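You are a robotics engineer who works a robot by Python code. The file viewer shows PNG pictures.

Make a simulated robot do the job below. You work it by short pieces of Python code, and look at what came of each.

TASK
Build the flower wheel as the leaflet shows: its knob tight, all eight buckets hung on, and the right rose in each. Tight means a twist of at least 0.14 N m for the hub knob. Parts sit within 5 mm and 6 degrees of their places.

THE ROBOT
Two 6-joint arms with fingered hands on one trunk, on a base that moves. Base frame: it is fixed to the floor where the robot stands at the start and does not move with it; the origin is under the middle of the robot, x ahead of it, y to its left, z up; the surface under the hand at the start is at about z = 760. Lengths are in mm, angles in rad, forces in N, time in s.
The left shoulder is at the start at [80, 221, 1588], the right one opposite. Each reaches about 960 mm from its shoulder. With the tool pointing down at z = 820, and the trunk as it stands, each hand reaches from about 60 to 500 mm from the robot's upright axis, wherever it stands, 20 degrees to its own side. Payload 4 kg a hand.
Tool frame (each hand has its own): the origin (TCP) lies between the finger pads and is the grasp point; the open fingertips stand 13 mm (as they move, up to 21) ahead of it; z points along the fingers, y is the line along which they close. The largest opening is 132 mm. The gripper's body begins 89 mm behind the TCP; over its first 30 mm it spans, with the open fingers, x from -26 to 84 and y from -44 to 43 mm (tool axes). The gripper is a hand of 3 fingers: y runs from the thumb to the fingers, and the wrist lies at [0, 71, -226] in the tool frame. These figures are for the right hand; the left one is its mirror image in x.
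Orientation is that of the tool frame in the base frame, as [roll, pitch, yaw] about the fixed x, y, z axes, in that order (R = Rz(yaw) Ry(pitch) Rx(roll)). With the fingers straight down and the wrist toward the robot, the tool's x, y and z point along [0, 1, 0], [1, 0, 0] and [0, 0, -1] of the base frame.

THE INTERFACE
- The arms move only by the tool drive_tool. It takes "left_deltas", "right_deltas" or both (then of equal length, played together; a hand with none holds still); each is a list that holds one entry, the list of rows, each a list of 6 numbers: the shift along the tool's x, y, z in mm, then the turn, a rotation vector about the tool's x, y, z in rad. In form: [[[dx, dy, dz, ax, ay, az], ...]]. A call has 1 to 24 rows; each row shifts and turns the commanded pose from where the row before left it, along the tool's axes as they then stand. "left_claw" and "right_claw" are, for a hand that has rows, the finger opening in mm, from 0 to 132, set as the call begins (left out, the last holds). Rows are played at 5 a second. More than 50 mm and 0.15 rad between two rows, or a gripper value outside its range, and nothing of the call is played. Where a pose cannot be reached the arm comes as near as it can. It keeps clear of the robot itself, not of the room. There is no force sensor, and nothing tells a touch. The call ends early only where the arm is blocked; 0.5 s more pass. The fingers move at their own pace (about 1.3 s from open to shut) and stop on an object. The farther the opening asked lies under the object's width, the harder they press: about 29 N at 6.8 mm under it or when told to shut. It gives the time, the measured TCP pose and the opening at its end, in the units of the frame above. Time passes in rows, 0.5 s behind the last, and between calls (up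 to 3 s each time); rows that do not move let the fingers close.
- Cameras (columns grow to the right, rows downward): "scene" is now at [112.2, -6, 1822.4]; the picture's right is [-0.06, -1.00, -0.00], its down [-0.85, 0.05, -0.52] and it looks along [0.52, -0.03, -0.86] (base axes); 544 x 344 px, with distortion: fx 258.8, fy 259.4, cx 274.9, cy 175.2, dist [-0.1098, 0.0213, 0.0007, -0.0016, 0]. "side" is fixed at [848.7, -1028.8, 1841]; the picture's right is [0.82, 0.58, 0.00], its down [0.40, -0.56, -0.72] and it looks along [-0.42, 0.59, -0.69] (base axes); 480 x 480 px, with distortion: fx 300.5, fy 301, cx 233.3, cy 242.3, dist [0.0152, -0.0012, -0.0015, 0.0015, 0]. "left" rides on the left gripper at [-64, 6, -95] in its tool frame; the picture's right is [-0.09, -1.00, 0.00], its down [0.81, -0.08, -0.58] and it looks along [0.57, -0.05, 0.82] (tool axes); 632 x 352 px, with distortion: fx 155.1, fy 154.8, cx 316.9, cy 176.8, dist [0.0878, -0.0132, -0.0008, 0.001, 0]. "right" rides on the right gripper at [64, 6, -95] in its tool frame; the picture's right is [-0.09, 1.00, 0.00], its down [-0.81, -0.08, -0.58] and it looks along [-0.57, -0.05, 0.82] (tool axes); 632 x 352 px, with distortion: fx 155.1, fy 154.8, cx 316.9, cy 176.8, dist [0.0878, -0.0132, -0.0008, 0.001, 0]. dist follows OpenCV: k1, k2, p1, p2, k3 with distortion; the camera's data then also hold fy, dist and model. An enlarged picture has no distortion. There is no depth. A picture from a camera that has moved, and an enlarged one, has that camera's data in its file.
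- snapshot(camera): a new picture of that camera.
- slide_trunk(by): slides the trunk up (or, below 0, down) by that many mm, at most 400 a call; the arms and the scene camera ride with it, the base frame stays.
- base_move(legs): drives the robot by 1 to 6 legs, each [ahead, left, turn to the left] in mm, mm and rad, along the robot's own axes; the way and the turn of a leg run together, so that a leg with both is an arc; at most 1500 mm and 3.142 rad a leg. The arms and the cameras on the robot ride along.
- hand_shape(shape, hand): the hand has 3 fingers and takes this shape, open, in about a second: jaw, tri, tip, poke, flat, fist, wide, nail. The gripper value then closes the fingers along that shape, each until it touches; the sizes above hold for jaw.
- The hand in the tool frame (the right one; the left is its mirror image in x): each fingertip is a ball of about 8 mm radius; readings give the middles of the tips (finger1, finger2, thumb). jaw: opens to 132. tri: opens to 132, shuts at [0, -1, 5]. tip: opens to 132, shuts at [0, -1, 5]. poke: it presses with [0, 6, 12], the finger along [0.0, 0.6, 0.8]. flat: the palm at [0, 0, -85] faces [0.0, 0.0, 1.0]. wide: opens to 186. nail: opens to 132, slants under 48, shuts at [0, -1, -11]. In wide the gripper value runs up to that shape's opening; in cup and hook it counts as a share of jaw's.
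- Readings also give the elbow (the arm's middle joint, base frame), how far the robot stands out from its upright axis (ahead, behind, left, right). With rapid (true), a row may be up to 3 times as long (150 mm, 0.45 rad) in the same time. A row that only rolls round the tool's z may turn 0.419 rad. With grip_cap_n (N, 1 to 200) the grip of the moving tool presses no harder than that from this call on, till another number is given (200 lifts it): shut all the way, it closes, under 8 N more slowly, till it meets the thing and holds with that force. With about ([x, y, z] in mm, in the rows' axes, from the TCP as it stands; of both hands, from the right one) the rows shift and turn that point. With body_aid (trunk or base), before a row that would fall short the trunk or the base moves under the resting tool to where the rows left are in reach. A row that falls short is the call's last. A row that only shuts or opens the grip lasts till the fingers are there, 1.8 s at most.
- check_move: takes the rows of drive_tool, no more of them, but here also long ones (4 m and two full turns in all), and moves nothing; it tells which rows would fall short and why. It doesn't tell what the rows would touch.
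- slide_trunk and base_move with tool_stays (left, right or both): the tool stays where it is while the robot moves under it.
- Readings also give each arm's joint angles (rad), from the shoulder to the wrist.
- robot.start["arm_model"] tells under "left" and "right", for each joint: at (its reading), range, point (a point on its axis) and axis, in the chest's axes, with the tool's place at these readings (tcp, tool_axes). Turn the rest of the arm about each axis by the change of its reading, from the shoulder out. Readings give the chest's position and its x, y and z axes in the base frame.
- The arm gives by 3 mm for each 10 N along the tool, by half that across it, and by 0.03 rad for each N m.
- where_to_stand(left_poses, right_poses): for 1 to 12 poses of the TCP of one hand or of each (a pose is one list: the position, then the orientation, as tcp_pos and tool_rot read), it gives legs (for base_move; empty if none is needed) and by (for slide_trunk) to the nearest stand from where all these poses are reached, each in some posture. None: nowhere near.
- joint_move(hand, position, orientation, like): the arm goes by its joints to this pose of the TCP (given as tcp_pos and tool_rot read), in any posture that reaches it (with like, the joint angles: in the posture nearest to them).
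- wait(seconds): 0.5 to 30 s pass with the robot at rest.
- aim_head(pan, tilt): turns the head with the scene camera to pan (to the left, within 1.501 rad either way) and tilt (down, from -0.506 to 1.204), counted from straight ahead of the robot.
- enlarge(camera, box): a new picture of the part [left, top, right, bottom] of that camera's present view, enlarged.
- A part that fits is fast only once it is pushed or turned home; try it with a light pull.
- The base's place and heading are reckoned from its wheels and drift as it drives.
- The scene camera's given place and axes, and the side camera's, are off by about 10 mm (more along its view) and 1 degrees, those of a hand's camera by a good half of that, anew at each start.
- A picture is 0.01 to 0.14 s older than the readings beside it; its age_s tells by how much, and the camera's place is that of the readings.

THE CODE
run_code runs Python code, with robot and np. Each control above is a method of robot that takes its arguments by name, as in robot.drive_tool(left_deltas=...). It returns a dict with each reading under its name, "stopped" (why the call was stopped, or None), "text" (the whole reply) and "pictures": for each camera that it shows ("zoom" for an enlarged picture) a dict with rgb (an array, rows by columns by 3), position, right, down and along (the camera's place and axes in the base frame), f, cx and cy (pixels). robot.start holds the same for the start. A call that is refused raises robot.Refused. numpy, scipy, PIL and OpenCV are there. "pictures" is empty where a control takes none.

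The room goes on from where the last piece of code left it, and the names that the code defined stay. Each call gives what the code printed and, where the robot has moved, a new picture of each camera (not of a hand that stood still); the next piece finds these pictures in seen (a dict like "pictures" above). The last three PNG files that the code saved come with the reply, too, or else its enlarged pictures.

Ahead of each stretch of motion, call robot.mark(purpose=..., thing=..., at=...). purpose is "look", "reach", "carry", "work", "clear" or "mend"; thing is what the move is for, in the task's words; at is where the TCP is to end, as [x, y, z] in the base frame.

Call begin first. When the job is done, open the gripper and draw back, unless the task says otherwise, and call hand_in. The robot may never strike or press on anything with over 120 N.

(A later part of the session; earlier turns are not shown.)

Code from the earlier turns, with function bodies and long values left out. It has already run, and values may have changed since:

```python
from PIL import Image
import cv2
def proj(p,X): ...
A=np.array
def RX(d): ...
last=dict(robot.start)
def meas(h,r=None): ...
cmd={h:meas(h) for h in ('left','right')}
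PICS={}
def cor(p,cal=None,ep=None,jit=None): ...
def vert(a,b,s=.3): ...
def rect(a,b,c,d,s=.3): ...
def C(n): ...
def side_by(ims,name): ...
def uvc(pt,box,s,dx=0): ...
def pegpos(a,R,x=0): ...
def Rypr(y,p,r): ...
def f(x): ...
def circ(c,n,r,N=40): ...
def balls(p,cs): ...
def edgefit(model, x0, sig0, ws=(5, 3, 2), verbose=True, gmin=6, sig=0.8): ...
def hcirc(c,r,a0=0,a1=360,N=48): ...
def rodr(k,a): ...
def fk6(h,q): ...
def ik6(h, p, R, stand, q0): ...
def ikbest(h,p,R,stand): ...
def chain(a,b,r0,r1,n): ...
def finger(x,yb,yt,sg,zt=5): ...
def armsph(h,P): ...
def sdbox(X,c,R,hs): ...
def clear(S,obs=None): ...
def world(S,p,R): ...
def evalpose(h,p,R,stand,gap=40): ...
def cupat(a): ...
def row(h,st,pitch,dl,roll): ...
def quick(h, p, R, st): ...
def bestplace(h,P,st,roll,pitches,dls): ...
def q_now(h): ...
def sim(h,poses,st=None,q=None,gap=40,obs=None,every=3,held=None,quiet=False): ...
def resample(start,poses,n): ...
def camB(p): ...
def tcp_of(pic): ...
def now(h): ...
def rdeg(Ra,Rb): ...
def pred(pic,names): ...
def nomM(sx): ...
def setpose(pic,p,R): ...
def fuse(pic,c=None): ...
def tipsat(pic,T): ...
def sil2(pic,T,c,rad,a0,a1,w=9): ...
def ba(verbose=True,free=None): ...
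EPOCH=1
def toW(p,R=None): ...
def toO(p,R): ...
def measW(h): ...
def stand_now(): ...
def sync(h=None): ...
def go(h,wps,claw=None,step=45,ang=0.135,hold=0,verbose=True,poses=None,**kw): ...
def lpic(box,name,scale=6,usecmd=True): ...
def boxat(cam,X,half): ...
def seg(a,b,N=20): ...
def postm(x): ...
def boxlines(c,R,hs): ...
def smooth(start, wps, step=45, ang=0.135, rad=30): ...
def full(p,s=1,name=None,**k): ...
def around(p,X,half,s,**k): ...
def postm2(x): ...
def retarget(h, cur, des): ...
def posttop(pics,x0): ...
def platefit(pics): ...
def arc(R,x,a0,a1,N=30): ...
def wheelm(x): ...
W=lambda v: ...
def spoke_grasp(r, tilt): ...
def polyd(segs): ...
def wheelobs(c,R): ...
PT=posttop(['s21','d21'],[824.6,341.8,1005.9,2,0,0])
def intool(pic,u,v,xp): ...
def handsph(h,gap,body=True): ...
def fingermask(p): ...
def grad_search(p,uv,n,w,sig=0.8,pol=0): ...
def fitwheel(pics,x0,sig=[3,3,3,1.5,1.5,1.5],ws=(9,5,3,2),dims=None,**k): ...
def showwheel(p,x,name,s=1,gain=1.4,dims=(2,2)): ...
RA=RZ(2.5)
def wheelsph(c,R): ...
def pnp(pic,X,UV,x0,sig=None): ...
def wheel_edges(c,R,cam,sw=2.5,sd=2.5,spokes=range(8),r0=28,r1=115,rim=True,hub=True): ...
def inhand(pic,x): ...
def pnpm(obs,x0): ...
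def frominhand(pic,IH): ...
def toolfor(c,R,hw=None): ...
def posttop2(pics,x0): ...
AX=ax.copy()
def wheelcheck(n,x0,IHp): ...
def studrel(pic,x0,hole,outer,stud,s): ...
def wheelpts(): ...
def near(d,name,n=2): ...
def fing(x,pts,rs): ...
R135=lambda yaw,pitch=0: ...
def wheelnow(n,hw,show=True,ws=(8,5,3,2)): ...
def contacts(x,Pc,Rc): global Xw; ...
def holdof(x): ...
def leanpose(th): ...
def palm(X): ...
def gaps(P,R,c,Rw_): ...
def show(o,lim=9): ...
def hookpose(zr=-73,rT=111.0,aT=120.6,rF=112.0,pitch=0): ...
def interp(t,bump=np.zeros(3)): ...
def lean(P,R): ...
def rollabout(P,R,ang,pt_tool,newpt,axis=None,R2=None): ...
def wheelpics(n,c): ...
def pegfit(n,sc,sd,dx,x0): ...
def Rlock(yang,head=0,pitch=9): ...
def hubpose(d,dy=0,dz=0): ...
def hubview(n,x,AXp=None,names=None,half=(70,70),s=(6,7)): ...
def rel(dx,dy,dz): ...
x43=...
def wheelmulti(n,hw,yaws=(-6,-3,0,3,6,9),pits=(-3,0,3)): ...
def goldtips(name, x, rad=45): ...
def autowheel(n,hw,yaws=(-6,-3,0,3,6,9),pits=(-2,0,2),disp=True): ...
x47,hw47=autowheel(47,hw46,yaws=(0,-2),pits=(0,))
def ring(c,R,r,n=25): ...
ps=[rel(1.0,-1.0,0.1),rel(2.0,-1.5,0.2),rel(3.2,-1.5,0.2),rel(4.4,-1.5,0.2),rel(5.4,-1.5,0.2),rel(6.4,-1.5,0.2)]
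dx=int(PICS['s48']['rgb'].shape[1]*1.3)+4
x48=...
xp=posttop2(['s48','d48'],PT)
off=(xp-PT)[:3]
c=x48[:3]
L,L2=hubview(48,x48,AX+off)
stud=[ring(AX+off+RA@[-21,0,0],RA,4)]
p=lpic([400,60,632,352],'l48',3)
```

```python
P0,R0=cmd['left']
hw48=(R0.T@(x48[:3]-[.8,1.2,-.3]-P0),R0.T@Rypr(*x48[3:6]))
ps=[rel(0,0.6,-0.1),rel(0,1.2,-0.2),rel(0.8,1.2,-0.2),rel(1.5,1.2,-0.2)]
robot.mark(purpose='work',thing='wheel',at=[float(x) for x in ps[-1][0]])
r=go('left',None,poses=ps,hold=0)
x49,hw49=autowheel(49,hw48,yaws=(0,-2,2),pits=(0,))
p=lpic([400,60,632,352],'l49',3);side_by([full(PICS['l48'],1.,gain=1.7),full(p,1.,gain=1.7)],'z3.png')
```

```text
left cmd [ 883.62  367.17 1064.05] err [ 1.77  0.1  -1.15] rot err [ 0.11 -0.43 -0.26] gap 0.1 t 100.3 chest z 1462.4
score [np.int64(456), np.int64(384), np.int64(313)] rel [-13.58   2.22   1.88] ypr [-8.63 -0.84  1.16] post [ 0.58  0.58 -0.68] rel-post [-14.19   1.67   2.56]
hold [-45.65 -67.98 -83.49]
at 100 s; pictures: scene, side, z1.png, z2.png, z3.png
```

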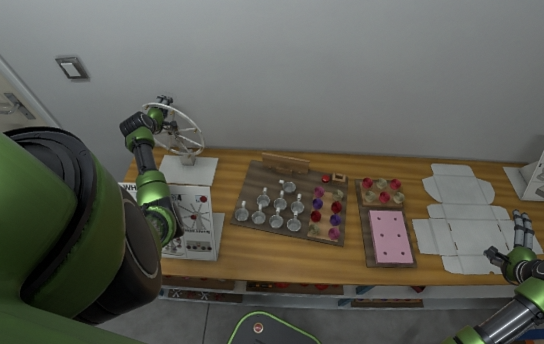

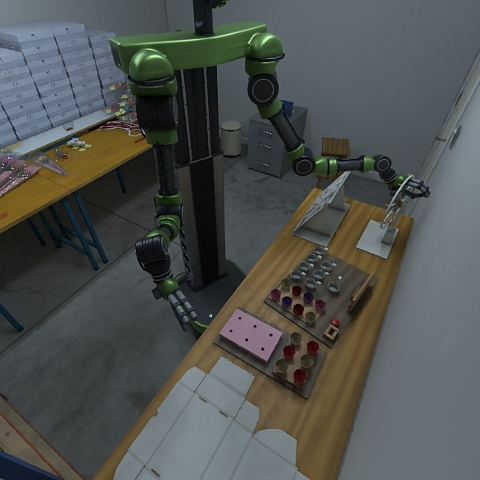

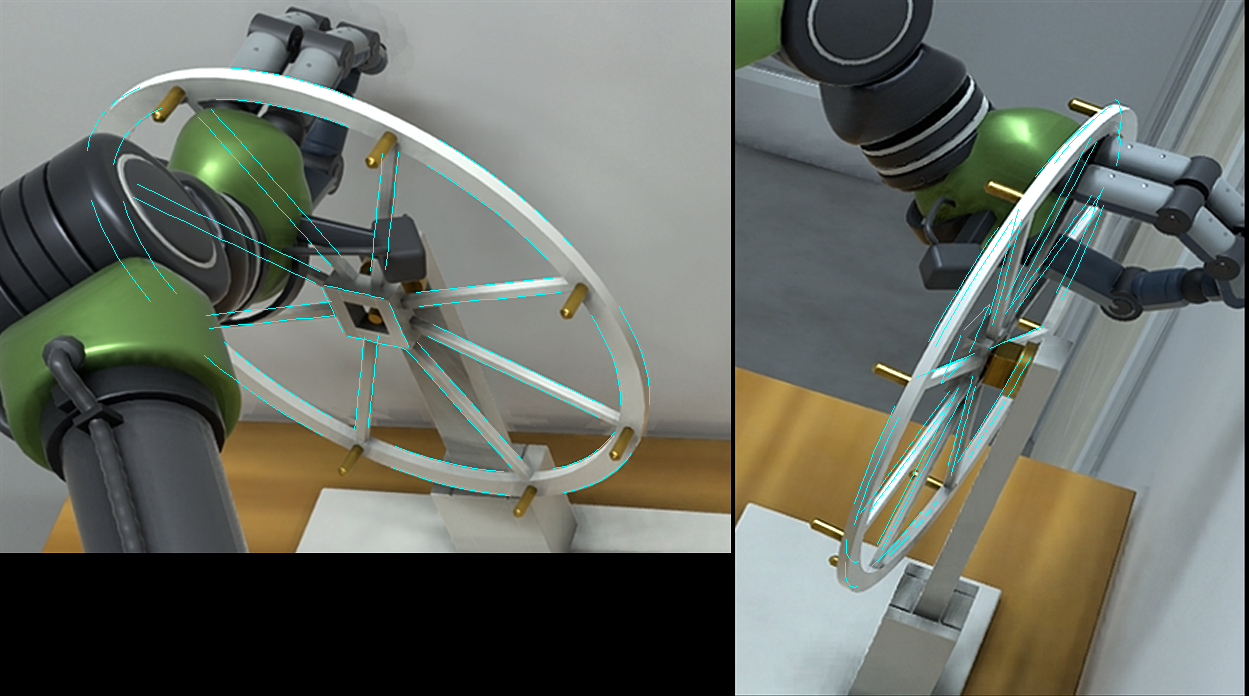

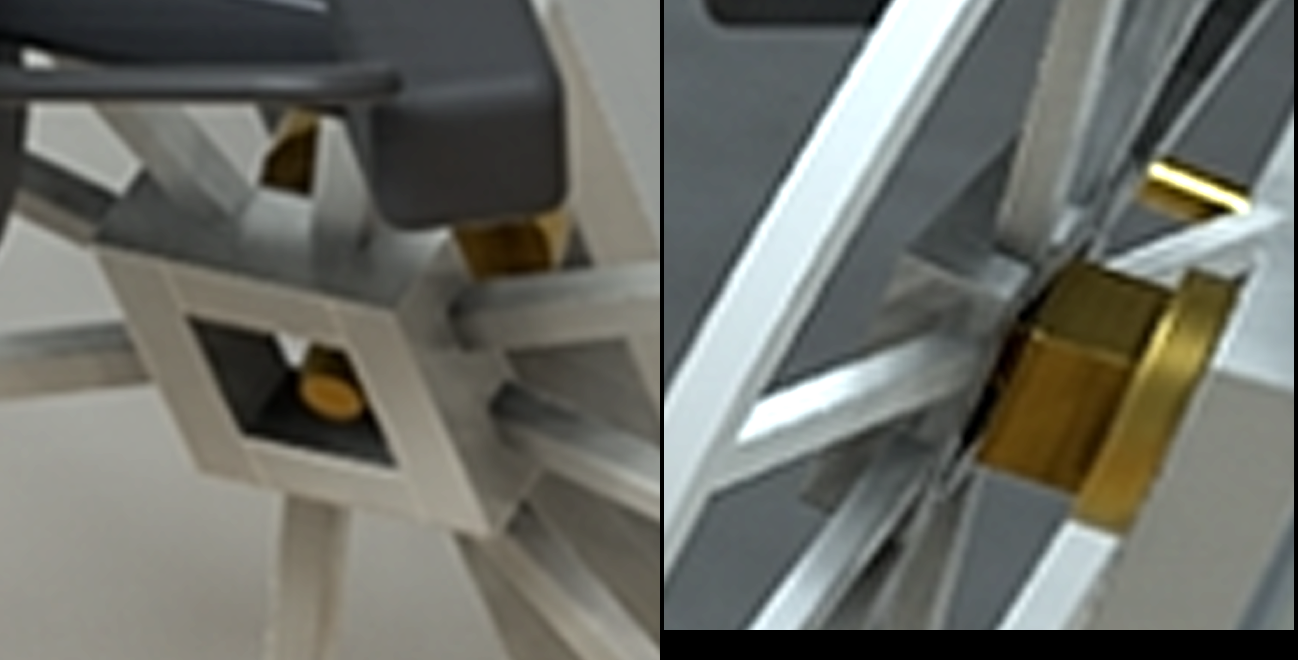

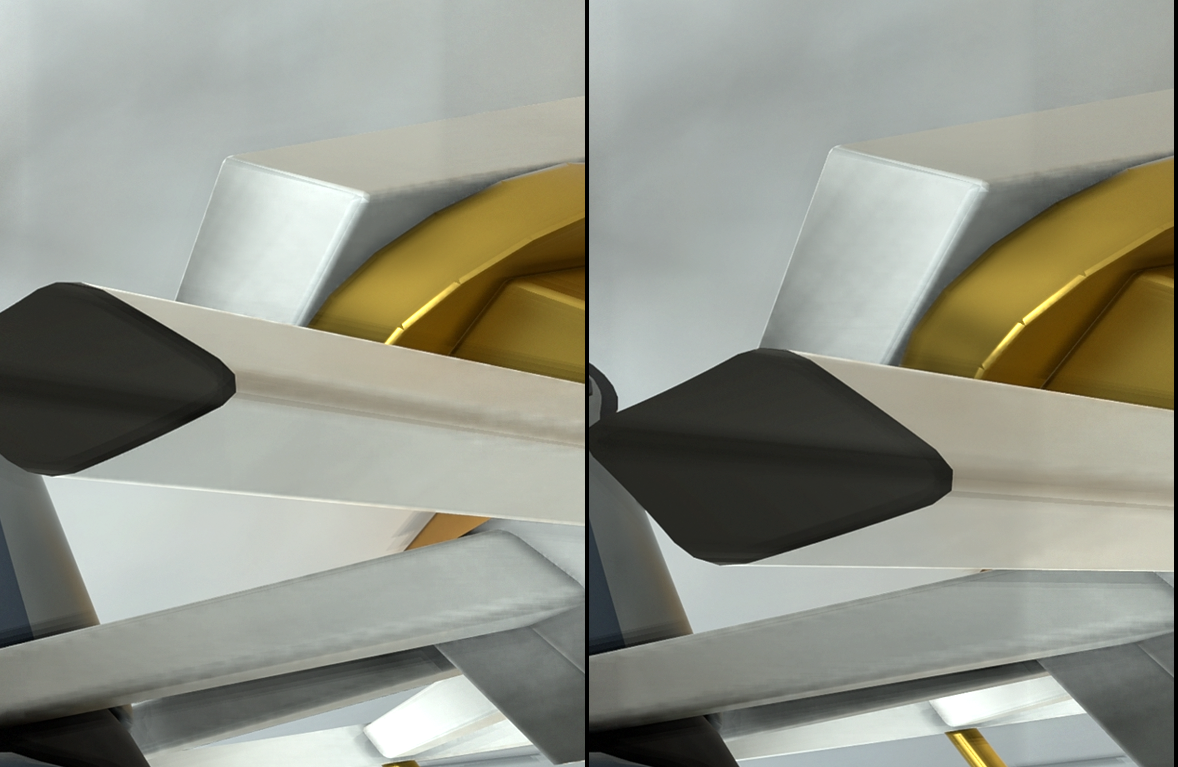

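```python
dx=int(PICS['s49']['rgb'].shape[1]*1.3)+4;print(dx)
x49=pegfit(49,[(112.5,(157,119)),(67.5,(370,163)),(22.5,(565,316)),(-22.5,(615,457)),(-67.5,(519,515)),(-112.5,(343,472))],[(112.5,(1070,102)),(67.5,(987,185)),(22.5,(875,367)),(-22.5,(812,523)),(-67.5,(830,559))],dx,x48)
xp=posttop2(['s49','d49'],PT);off=(xp-PT)[:3]
print('rel',RA.T@(x49[:3]-AX),x49[3:],'off',off,'relpost',RA.T@(x49[:3]-AX-off))
c=x49[:3];L,L2=hubview(49,x49,AX+off);stud=[ring(AX+off+RA@[-21,0,0],RA,4)]
side_by([around('s49',c,35,10,lines=L+stud,gain=1.7),around('d49',c+[8,0,0],32,10,lines=L+L2[:6]+stud,gain=1.7)],'z1.png')
side_by([around('s49',c,35,10,gain=1.7),around('d49',c+[8,0,0],32,10,gain=2.2)],'z2.png')
```

```text
735
pnp [795.98 344.57 989.59  -8.74  -0.67   0.93] res 1.2
[796.97 344.71 990.26  -8.69  -0.69   0.94] med 0.46 inl 451 / 864 sd [0.05 0.05 0.07 0.03 0.02 0.04]
{'f1-rim': (9.1, 'rim96.0/124/3', -87), 'f2-rim': (-1.0, 'rim106.5/124/3', -84), 'f2-spoke': (-3.3, 'spoke112.5/114', -83), 'f2-peg': (6.2, 'peg112.5/-4 (axis)', -90), 'th-spoke': (-1.3, 'spoke112.5/58', -86), 'palm-rim': (10.7, 'rim102.0/124/-3', -92), 'palm-spoke': (-2.0, 'spoke112.5/84', -87), 'palm-peg': (10.6, 'peg112.5/-18 (axis)', -103), 'cam-spoke': (-8.1, 'spoke67.5/80', -94)}
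hold [-44.97 -70.42 -81.4 ]
[ 825.27  343.24 1005.19    1.6     0.35   -1.01] med 0.2 inl 97 / 144 sd [0.11 0.21 0.2  0.28 0.09 0.16]
rel [-11.55   3.33  -0.46] [-8.69 -0.69  0.94] off [ 0.58  0.58 -0.68] relpost [-12.16   2.77   0.22]
(np.float64(254.0), np.float64(199.0), np.float64(324.0), np.float64(269.0))
(np.float64(146.0), np.float64(208.0), np.float64(210.0), np.float64(272.0))
(np.float64(254.0), np.float64(199.0), np.float64(324.0), np.float64(269.0))
(np.float64(146.0), np.float64(208.0), np.float64(210.0), np.float64(272.0))
at 100 s; pictures: z1.png, z2.png
```

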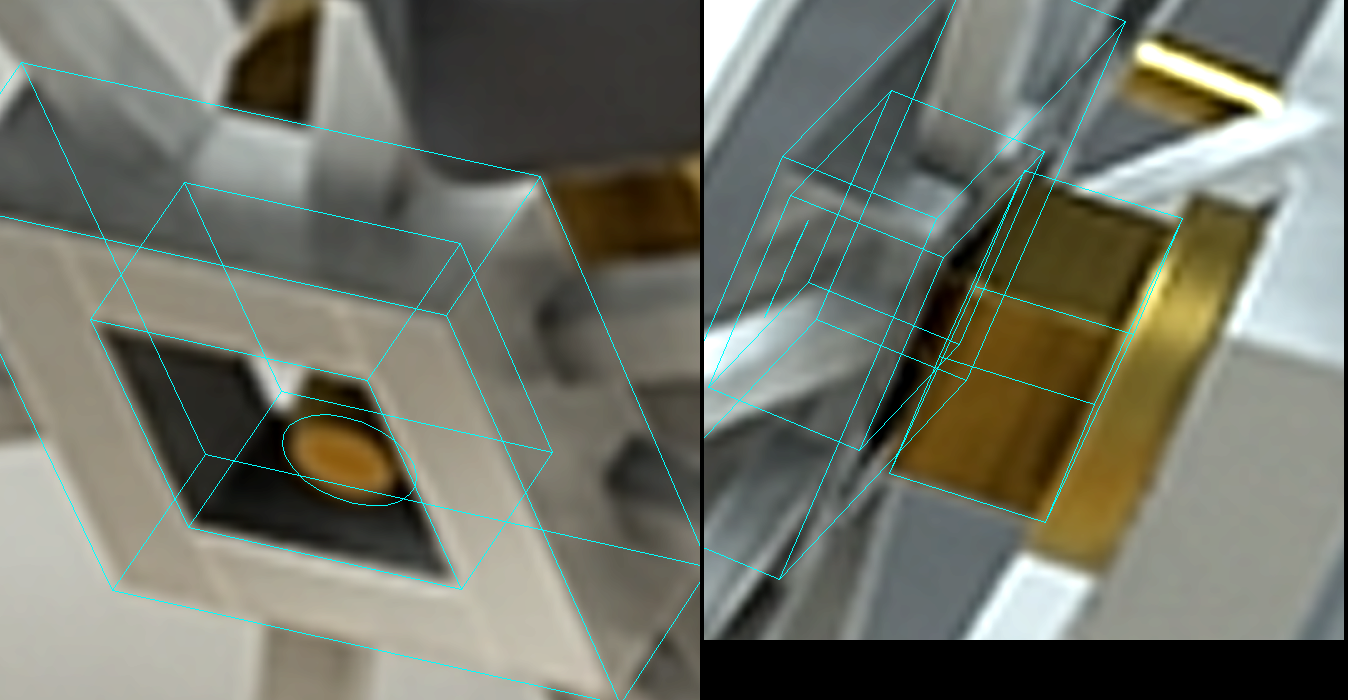

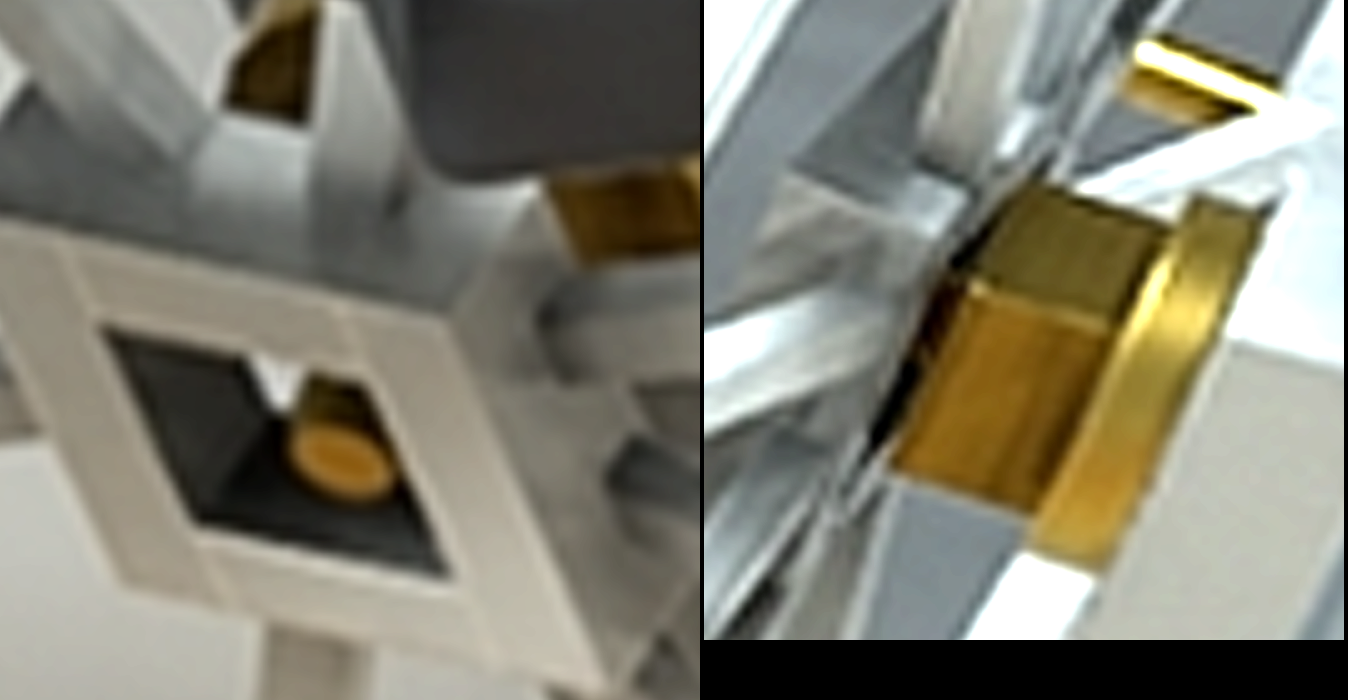

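```python
P0,R0=cmd['left']
hw49=(R0.T@(x49[:3]-[.8,1.2,-.3]-P0),R0.T@Rypr(*x49[3:6]))
ps=[rel(0,-0.5,-0.25),rel(0.3,-1,-0.5),rel(0.7,-1,-0.7),rel(1.1,-1,-0.9),rel(1.5,-1,-1.0),rel(2.0,-1,-1.0)]
robot.mark(purpose='work',thing='wheel',at=[float(x) for x in ps[-1][0]])
r=go('left',None,poses=ps,hold=0)
def goldpegs(name,x,Rr=130):
    # centroids of the brass pegs near their predicted places
    p=PICS[name];im=cv2.GaussianBlur(A(p['rgb'],np.float32),(0,0),0.7);m=((im[...,0]-im[...,2])>0.40*im[...,0])&(im[...,0]>25)
    return m
c,R=wheelmulti(50,hw49)
side_by([full(PICS['s50'],1.3,gain=1.3),full(PICS['d50'],1.5,gain=1.4)],'z1.png');dx=int(PICS['s50']['rgb'].shape[1]*1.3)+4;print(dx)
side_by([around('s50',c,35,10,gain=1.7),around('d50',c+[8,0,0],32,10,gain=2.2)],'z2.png')
p=lpic([400,60,632,352],'l50',3);side_by([full(PICS['l49'],1.,gain=1.7),full(p,1.,gain=1.7)],'z3.png')
```

```text
left cmd [ 885.66  366.25 1063.05] err [ 1.92  0.3  -1.05] rot err [ 0.11 -0.43 -0.26] gap 0.1 t 101.5 chest z 1462.4
719
(np.float64(248.0), np.float64(198.0), np.float64(318.0), np.float64(268.0))
(np.float64(155.0), np.float64(208.0), np.float64(219.0), np.float64(272.0))
at 102 s; pictures: scene, side, z1.png, z2.png, z3.png
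```

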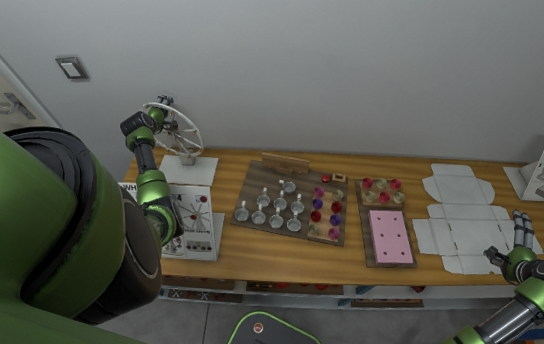

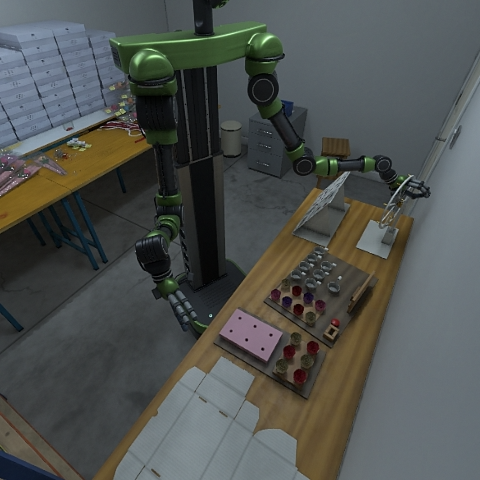

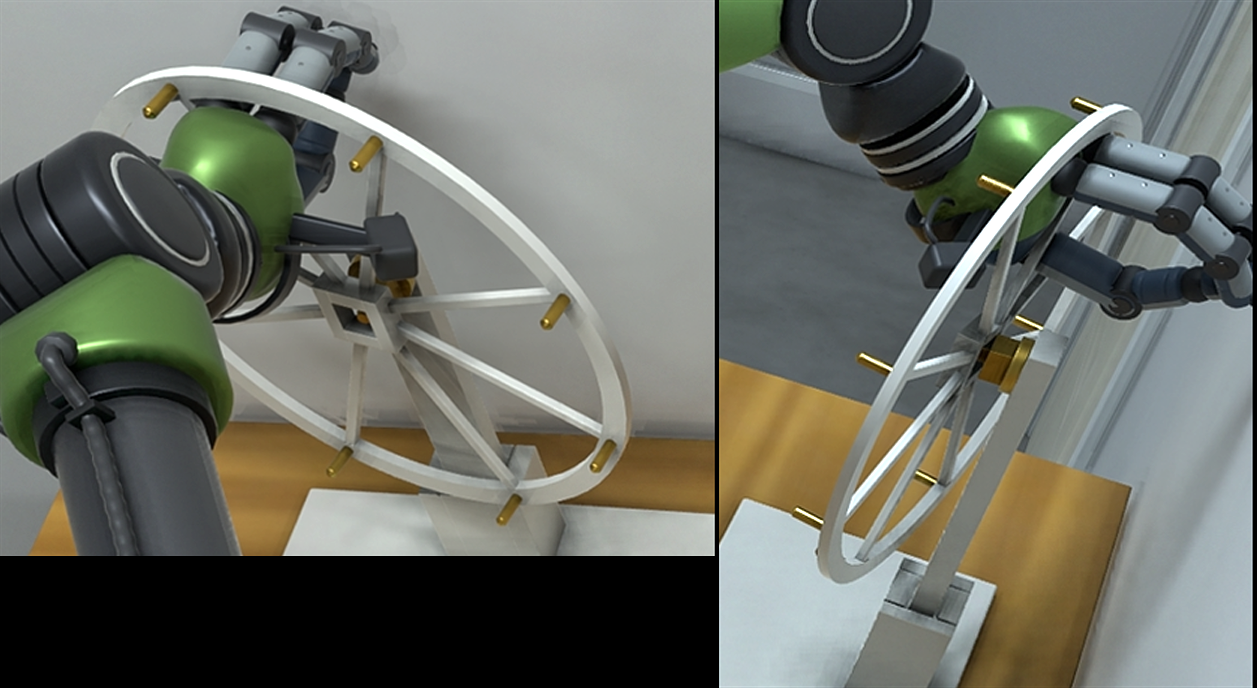

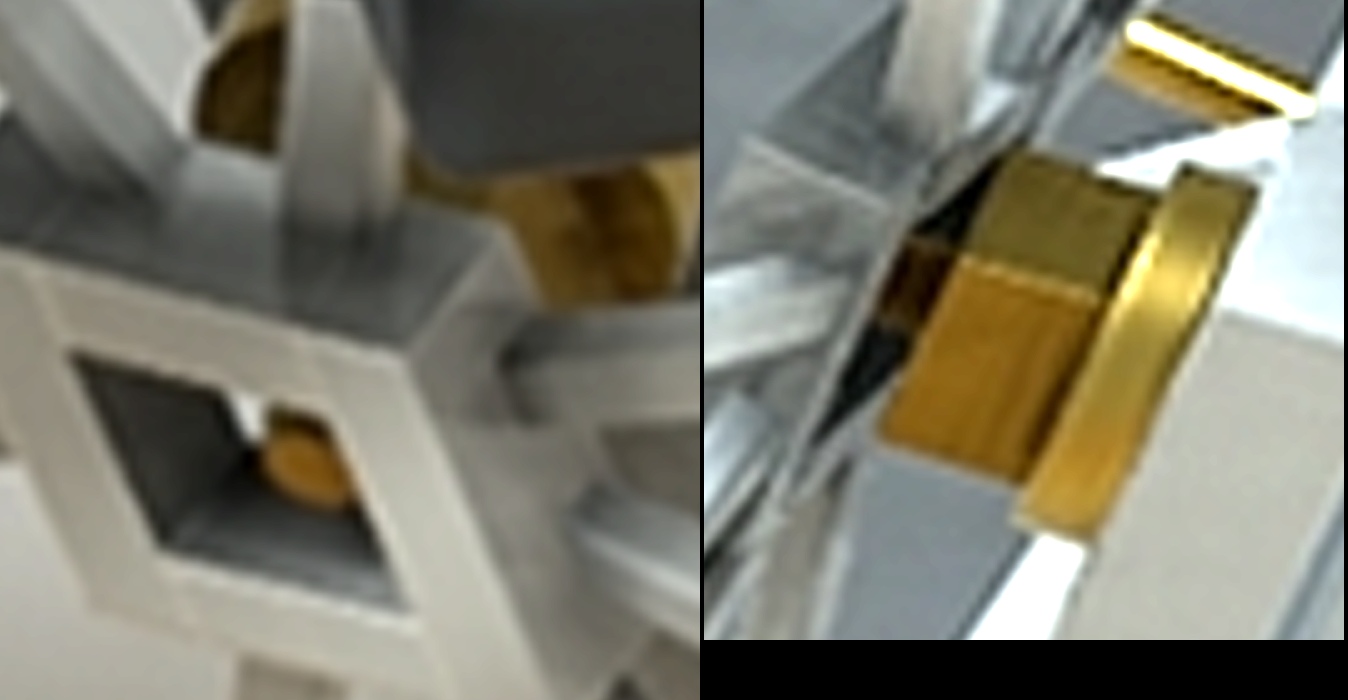

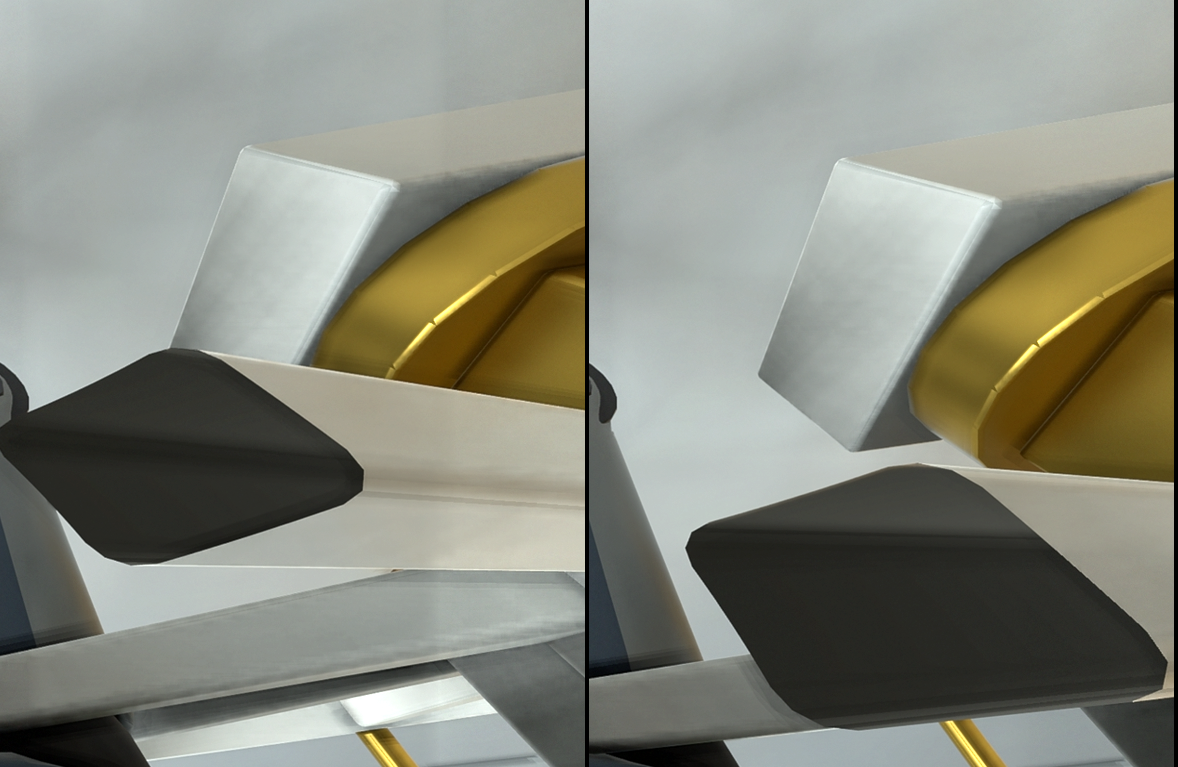

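```python
x50=pegfit(50,[(112.5,(147,115)),(67.5,(354,168)),(22.5,(545,326)),(-22.5,(595,469)),(-67.5,(501,521)),(-112.5,(331,473))],[(112.5,(1072,101)),(67.5,(980,179)),(22.5,(859,356)),(-22.5,(795,512)),(-157.5,(1015,318))],dx,x49)
xp=posttop2(['s50','d50'],PT);off=(xp-PT)[:3]
print('rel',RA.T@(x50[:3]-AX),x50[3:],'off',off,'relpost',RA.T@(x50[:3]-AX-off))
c=x50[:3];L,L2=hubview(50,x50,AX+off);stud=[ring(AX+off+RA@[-21,0,0],RA,4)]
side_by([around('s50',c,35,10,lines=L+stud,gain=1.7),around('d50',c+[8,0,0],32,10,lines=L+L2[:6]+stud,gain=1.7)],'z1.png')
side_by([showwheel('s50',x50,None,1.3,1.3,(2.5,2.5)),showwheel('d50',x50,None,1.5,1.4,(2.5,2.5))],'z2.png')
```

```text
pnp [795.82 345.06 988.41 -11.72  -0.13   0.91] res 0.9
[796.34 344.74 989.11 -11.66   0.2    0.98] med 0.36 inl 489 / 864 sd [0.04 0.05 0.05 0.02 0.02 0.03]
{'f1-rim': (9.0, 'rim96.0/124/3', -88), 'f2-rim': (-1.3, 'rim106.5/124/3', -84), 'f2-spoke': (-3.0, 'spoke112.5/114', -82), 'f2-peg': (6.4, 'peg112.5/-4 (axis)', -88), 'th-spoke': (-2.1, 'spoke112.5/58', -86), 'palm-rim': (10.8, 'rim100.5/124/-3', -92), 'palm-spoke': (-2.0, 'spoke112.5/82', -87), 'palm-peg': (12.1, 'peg112.5/-18 (axis)', -102), 'cam-spoke': (-10.2, 'spoke67.5/80', -97)}
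hold [-44.22 -70.96 -84.08]
[ 825.4   343.66 1004.81    1.62    0.23   -1.08] med 0.23 inl 93 / 144 sd [0.1  0.22 0.19 0.28 0.08 0.16]
rel [-12.18   3.39  -1.61] [-11.66   0.2    0.98] off [ 0.72  1.   -1.06] relpost [-12.94   2.42  -0.55]
(np.float64(245.0), np.float64(201.0), np.float64(315.0), np.float64(271.0))
(np.float64(152.0), np.float64(206.0), np.float64(216.0), np.float64(270.0))
at 102 s; pictures: z1.png, z2.png
```

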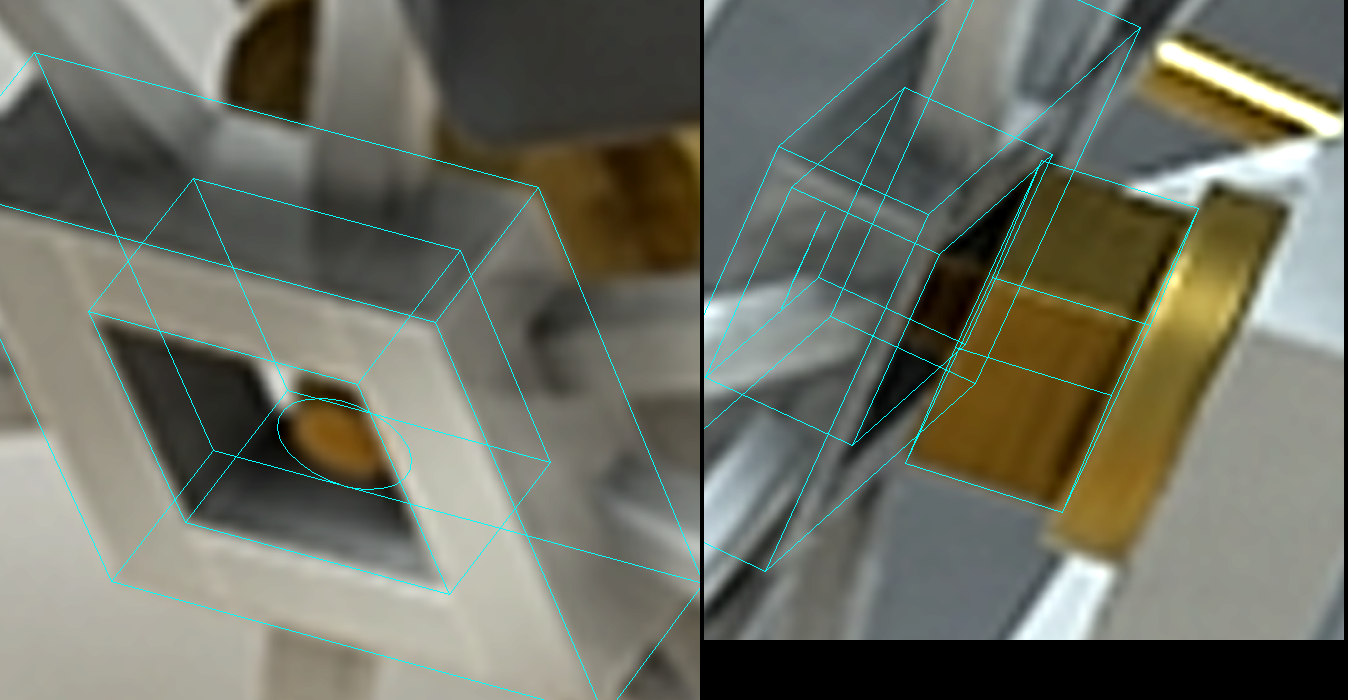

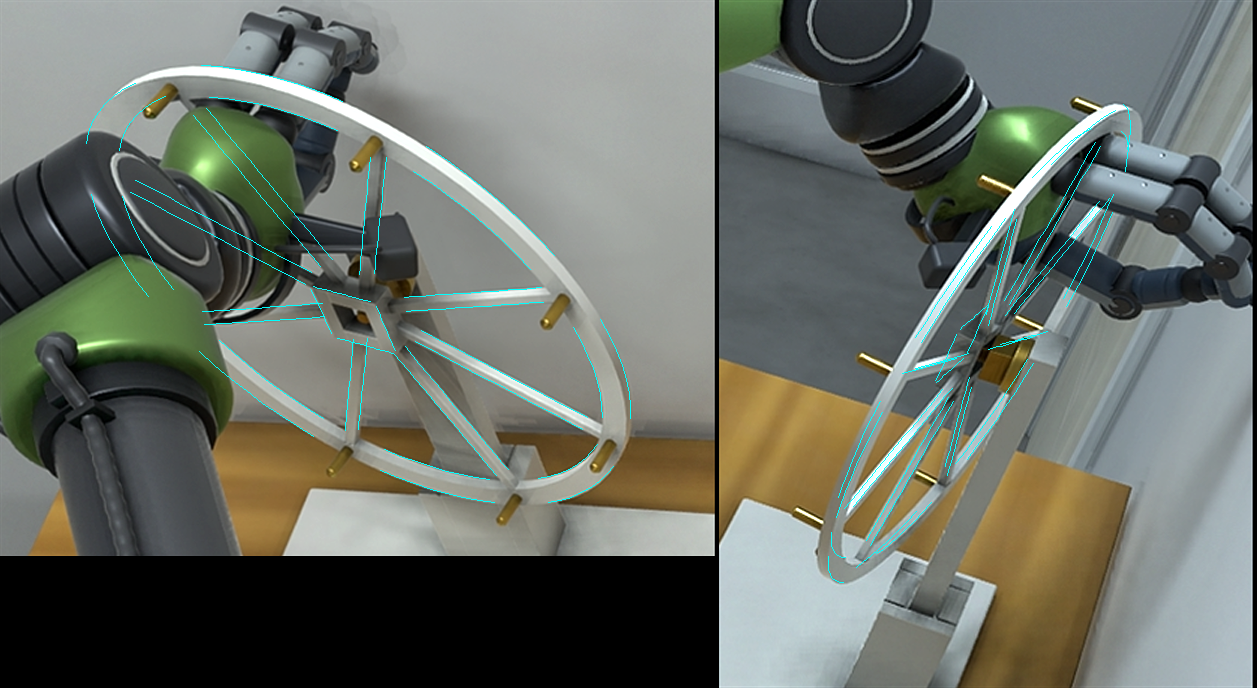

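```python
def gam(im,g=0.6): return Image.fromarray((255*(A(im,float)/255)**g).astype(np.uint8))
c=x50[:3]
im=around('d50',c+[5,0,0],26,20,gain=1.3);gam(im,0.75).save('z1.png')
uv=proj(cor(PICS['d50']),AX+off)[0];print(PICS['d50']['f'],np.linalg.norm(C('d50')['position']-AX))
b=boxat('side',arc(25,0,0,360,12)+c,2);print(b)
z=robot.enlarge(camera='side',box=[int(b[0]),int(b[1]),int(b[2]),int(b[3])])['pictures']['zoom'];print(z['rgb'].shape,z['f'])
gam(Image.fromarray(A(z['rgb'])).resize((z['rgb'].shape[1]*2,z['rgb'].shape[0]*2),Image.BICUBIC),0.6).save('z2.png')
```

```text
(np.float64(154.0), np.float64(211.0), np.float64(206.0), np.float64(263.0))
1803.0 1611.8917826718332
[np.float64(392.44984617967305), np.float64(195.96527045042623), np.float64(401.3583189341589), np.float64(210.02787975344188)]
(480, 480, 3) 4705.2
at 102 s; pictures: z1.png, z2.png
```

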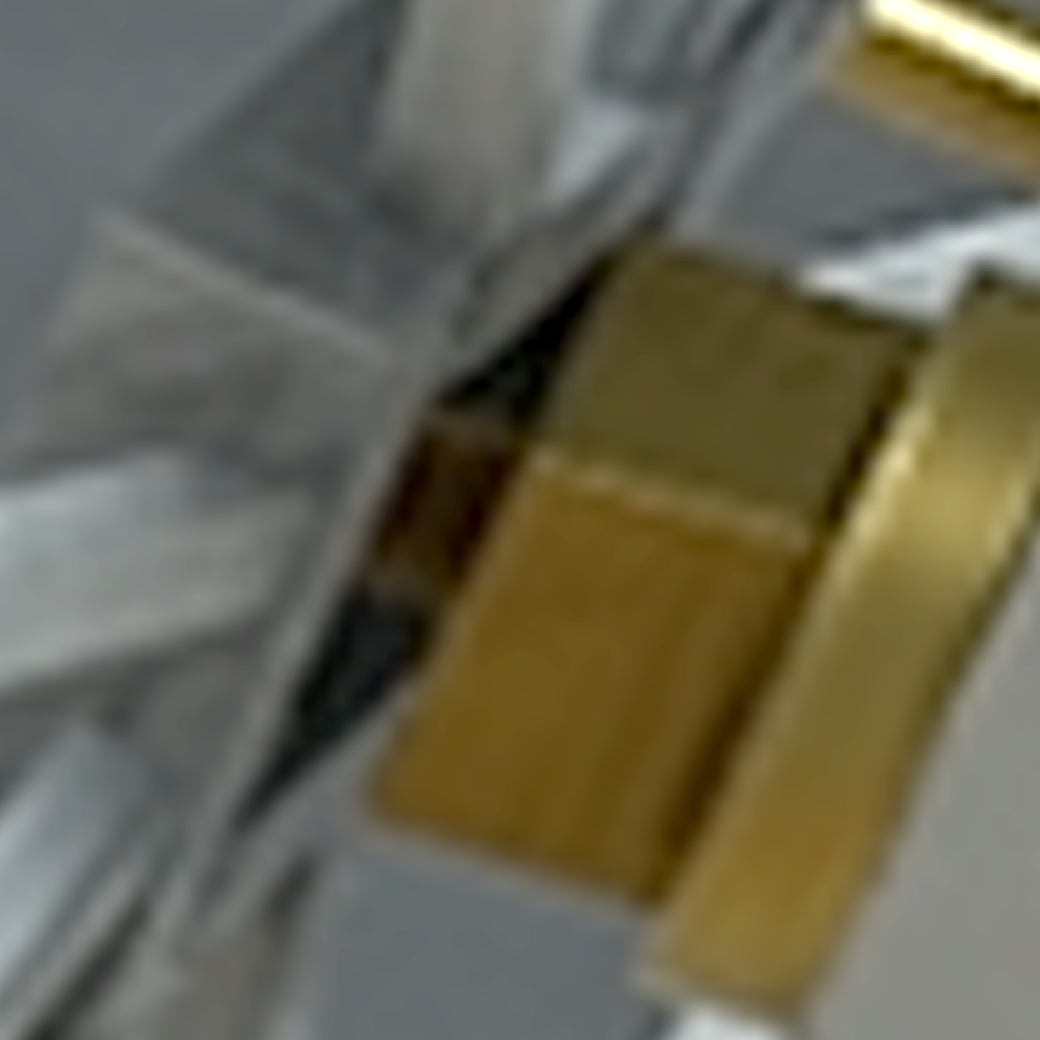

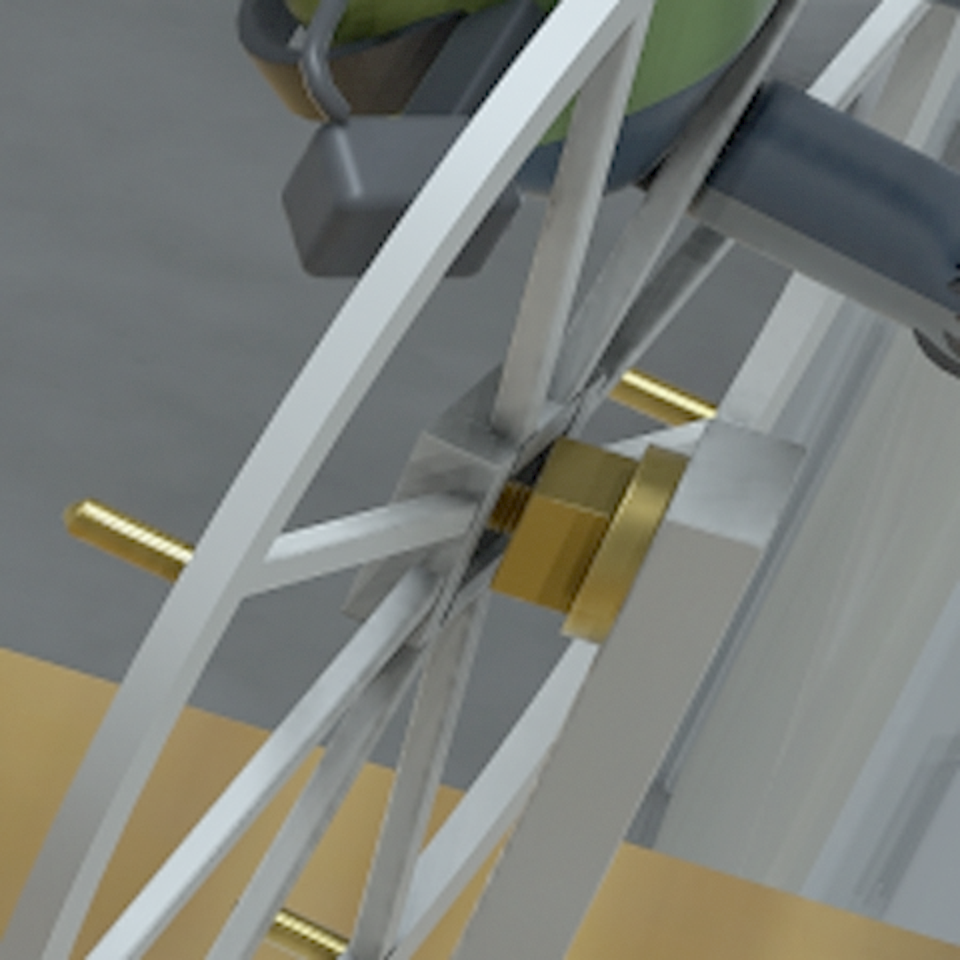

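```python
def tight(cam,X,name,half=4):
    b=boxat(cam,A([X]),half);z=robot.enlarge(camera=cam,box=[int(round(v)) for v in b])['pictures']['zoom']
    p=dict(z);p['rgb']=A(z['rgb']);p.update(cam=cam,epoch=EPOCH,t=last['clock'],name=name,hand={h:meas(h) for h in('left','right')});PICS[name]=p;return p
a=tight('side',c+[8,0,0],'td50');b=tight('scene',c+[5,0,0],'ts50');print(a['f'],b['f'],b['rgb'].shape)
L,L2=hubview(50,x50,AX+off);stud=[ring(AX+off+RA@[-21,0,0],RA,4)]
side_by([gam(around('ts50',c+[3,0,0],80,4.2,gain=1.3),.8),gam(around('td50',c+[5,0,0],75,4.5,gain=1.3),.7)],'z1.png')
side_by([gam(around('ts50',c+[3,0,0],80,4.2,gain=1.3,lines=L+L2+stud),.8),gam(around('td50',c+[5,0,0],75,4.5,gain=1.3,lines=L+L2+stud),.7)],'z2.png')
```

```text
4705.2 3490.9 (346, 544, 3)
(np.float64(185.0), np.float64(100.0), np.float64(345.0), np.float64(260.0))
(np.float64(149.0), np.float64(155.0), np.float64(299.0), np.float64(305.0))
(np.float64(185.0), np.float64(100.0), np.float64(345.0), np.float64(260.0))
(np.float64(149.0), np.float64(155.0), np.float64(299.0), np.float64(305.0))
at 102 s; pictures: z1.png, z2.png
```

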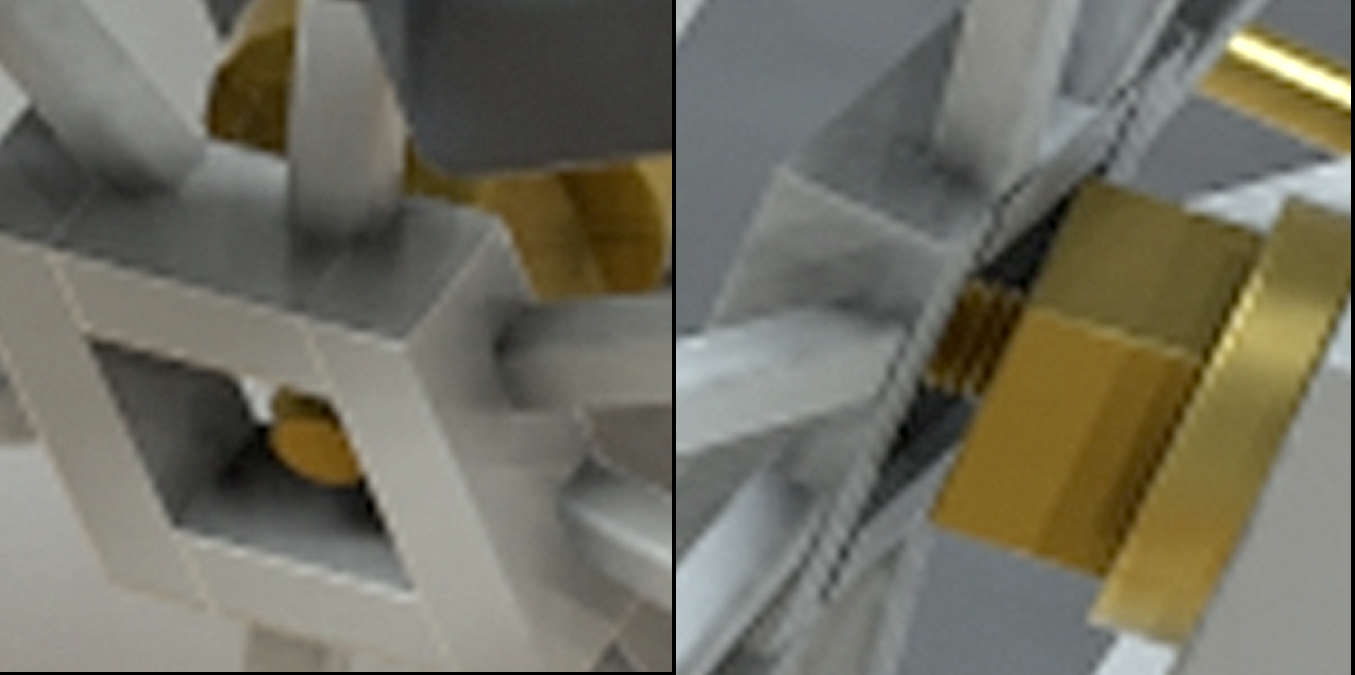

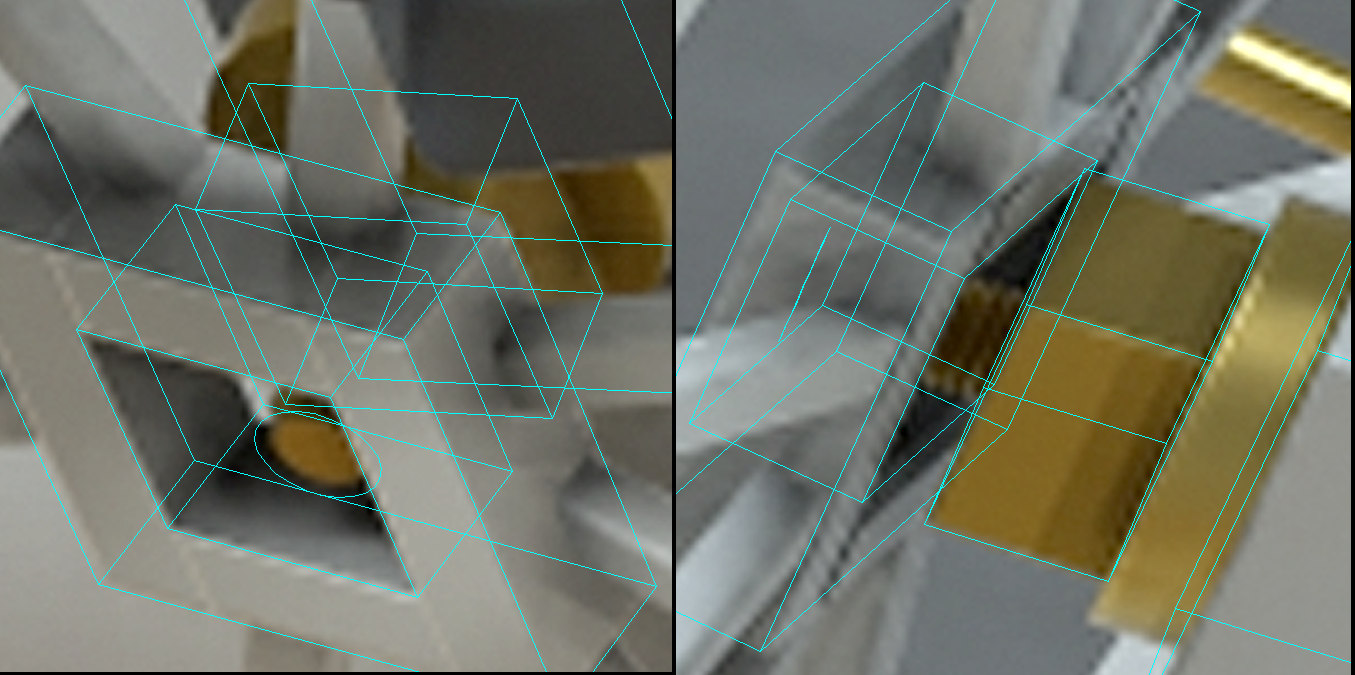

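```python
def hubfit(sn,dn,xw,ax0,free=True,ws=(5,3,2),hole_rear=False,skip=()):
    Rw=Rypr(*xw[3:6])
    def m(x):
        c=x[:3];a=x[3:6];s,So,Si,xf=x[6:10];H=lambda v:c+A(v)@Rw.T;S=lambda v:a+A(v)@RA.T;o={}
        sg=lambda p,q,n=14,t0=.12,t1=.88:seg(A(p,float)+(A(q,float)-A(p,float))*t0,A(p,float)+(A(q,float)-A(p,float))*t1,n)
        o['sq_far']=(dn,S(sg([-8,s,s],[0,s,s])));o['sq_top']=(dn,S(sg([-8,-s,s],[2,-s,s])));o['sq_bot']=(dn,S(sg([-8,-s,-s],[2,-s,-s])))
        o['sq_fv']=(dn,S(sg([-8.3,-s,-s],[-8.3,-s,s])));o['sq_ft']=(dn,S(sg([-8.3,-s,s],[-8.3,s,s])))
        o['h_top']=(dn,H(sg([xf,-So,So],[xf+10,-So,So])));o['h_fv']=(dn,H(sg([xf,-So,So],[xf,-So,7])));o['h_ft']=(dn,H(sg([xf,-So,So],[xf,5,So])))
        o['h_bot']=(dn,H(sg([xf,-So,-So],[xf+5,-So,-So],8)))
        for k in range(4):
            Q=RX(90*k);o['ho%d'%k]=(sn,H(sg([xf,-So,So],[xf,So,So],20)@Q.T));o['hi%d'%k]=(sn,H(sg([xf,-Si,Si],[xf,Si,Si])@Q.T))
        o['stud']=(sn,S(A([[x[10],x[11]*np.cos(t),x[11]*np.sin(t)] for t in np.radians(np.linspace(-110,40,16))])))
        return [v for k,v in o.items() if k not in skip]
    x0=np.r_[xw[:3],ax0,HD[0],HD[1],HD[2],HD[3],HD[4],HD[5]]
    x=edgefit(m,x0,[1.5]*6+([.5,.5,.5,.01,.3,.5] if free else [.01]*6),ws=ws,gmin=1.5,sig=1.2)
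    print('hub-axle',RA.T@(x[:3]-x[3:6]),'dims',x[6:])
    Ls=[E for p,E in m(x) if p==sn];Ld=[E for p,E in m(x) if p==dn]
    import io,contextlib
    with contextlib.redirect_stdout(io.StringIO()): side_by([gam(around(sn,x[:3]+[-3,0,0],90,3.7,gain=1.3,lines=Ls),.8),gam(around(dn,x[:3]+[3,0,0],85,4,gain=1.3,lines=Ld),.7)],'z1.png')
    return x
HD=[8.75,17.0,9.0,-9,-21,3.4]
h50=hubfit('ts50','td50',x50+A([0,-.3,-.7,0,0,0]),AX+off)
```

```text
[796.79 344.74 988.48 809.43 342.88 989.53   8.79  17.06   9.04  -9.   -20.5    3.07] med 0.32 inl 228 / 272 sd [0.04 0.05 0.05 0.03 0.22 0.15 0.02 0.03 0.04 0.01 0.14 0.16]
hub-axle [-12.55   2.41  -1.05] dims [  8.79  17.06   9.04  -9.   -20.5    3.07]
at 102 s; pictures: z1.png
```

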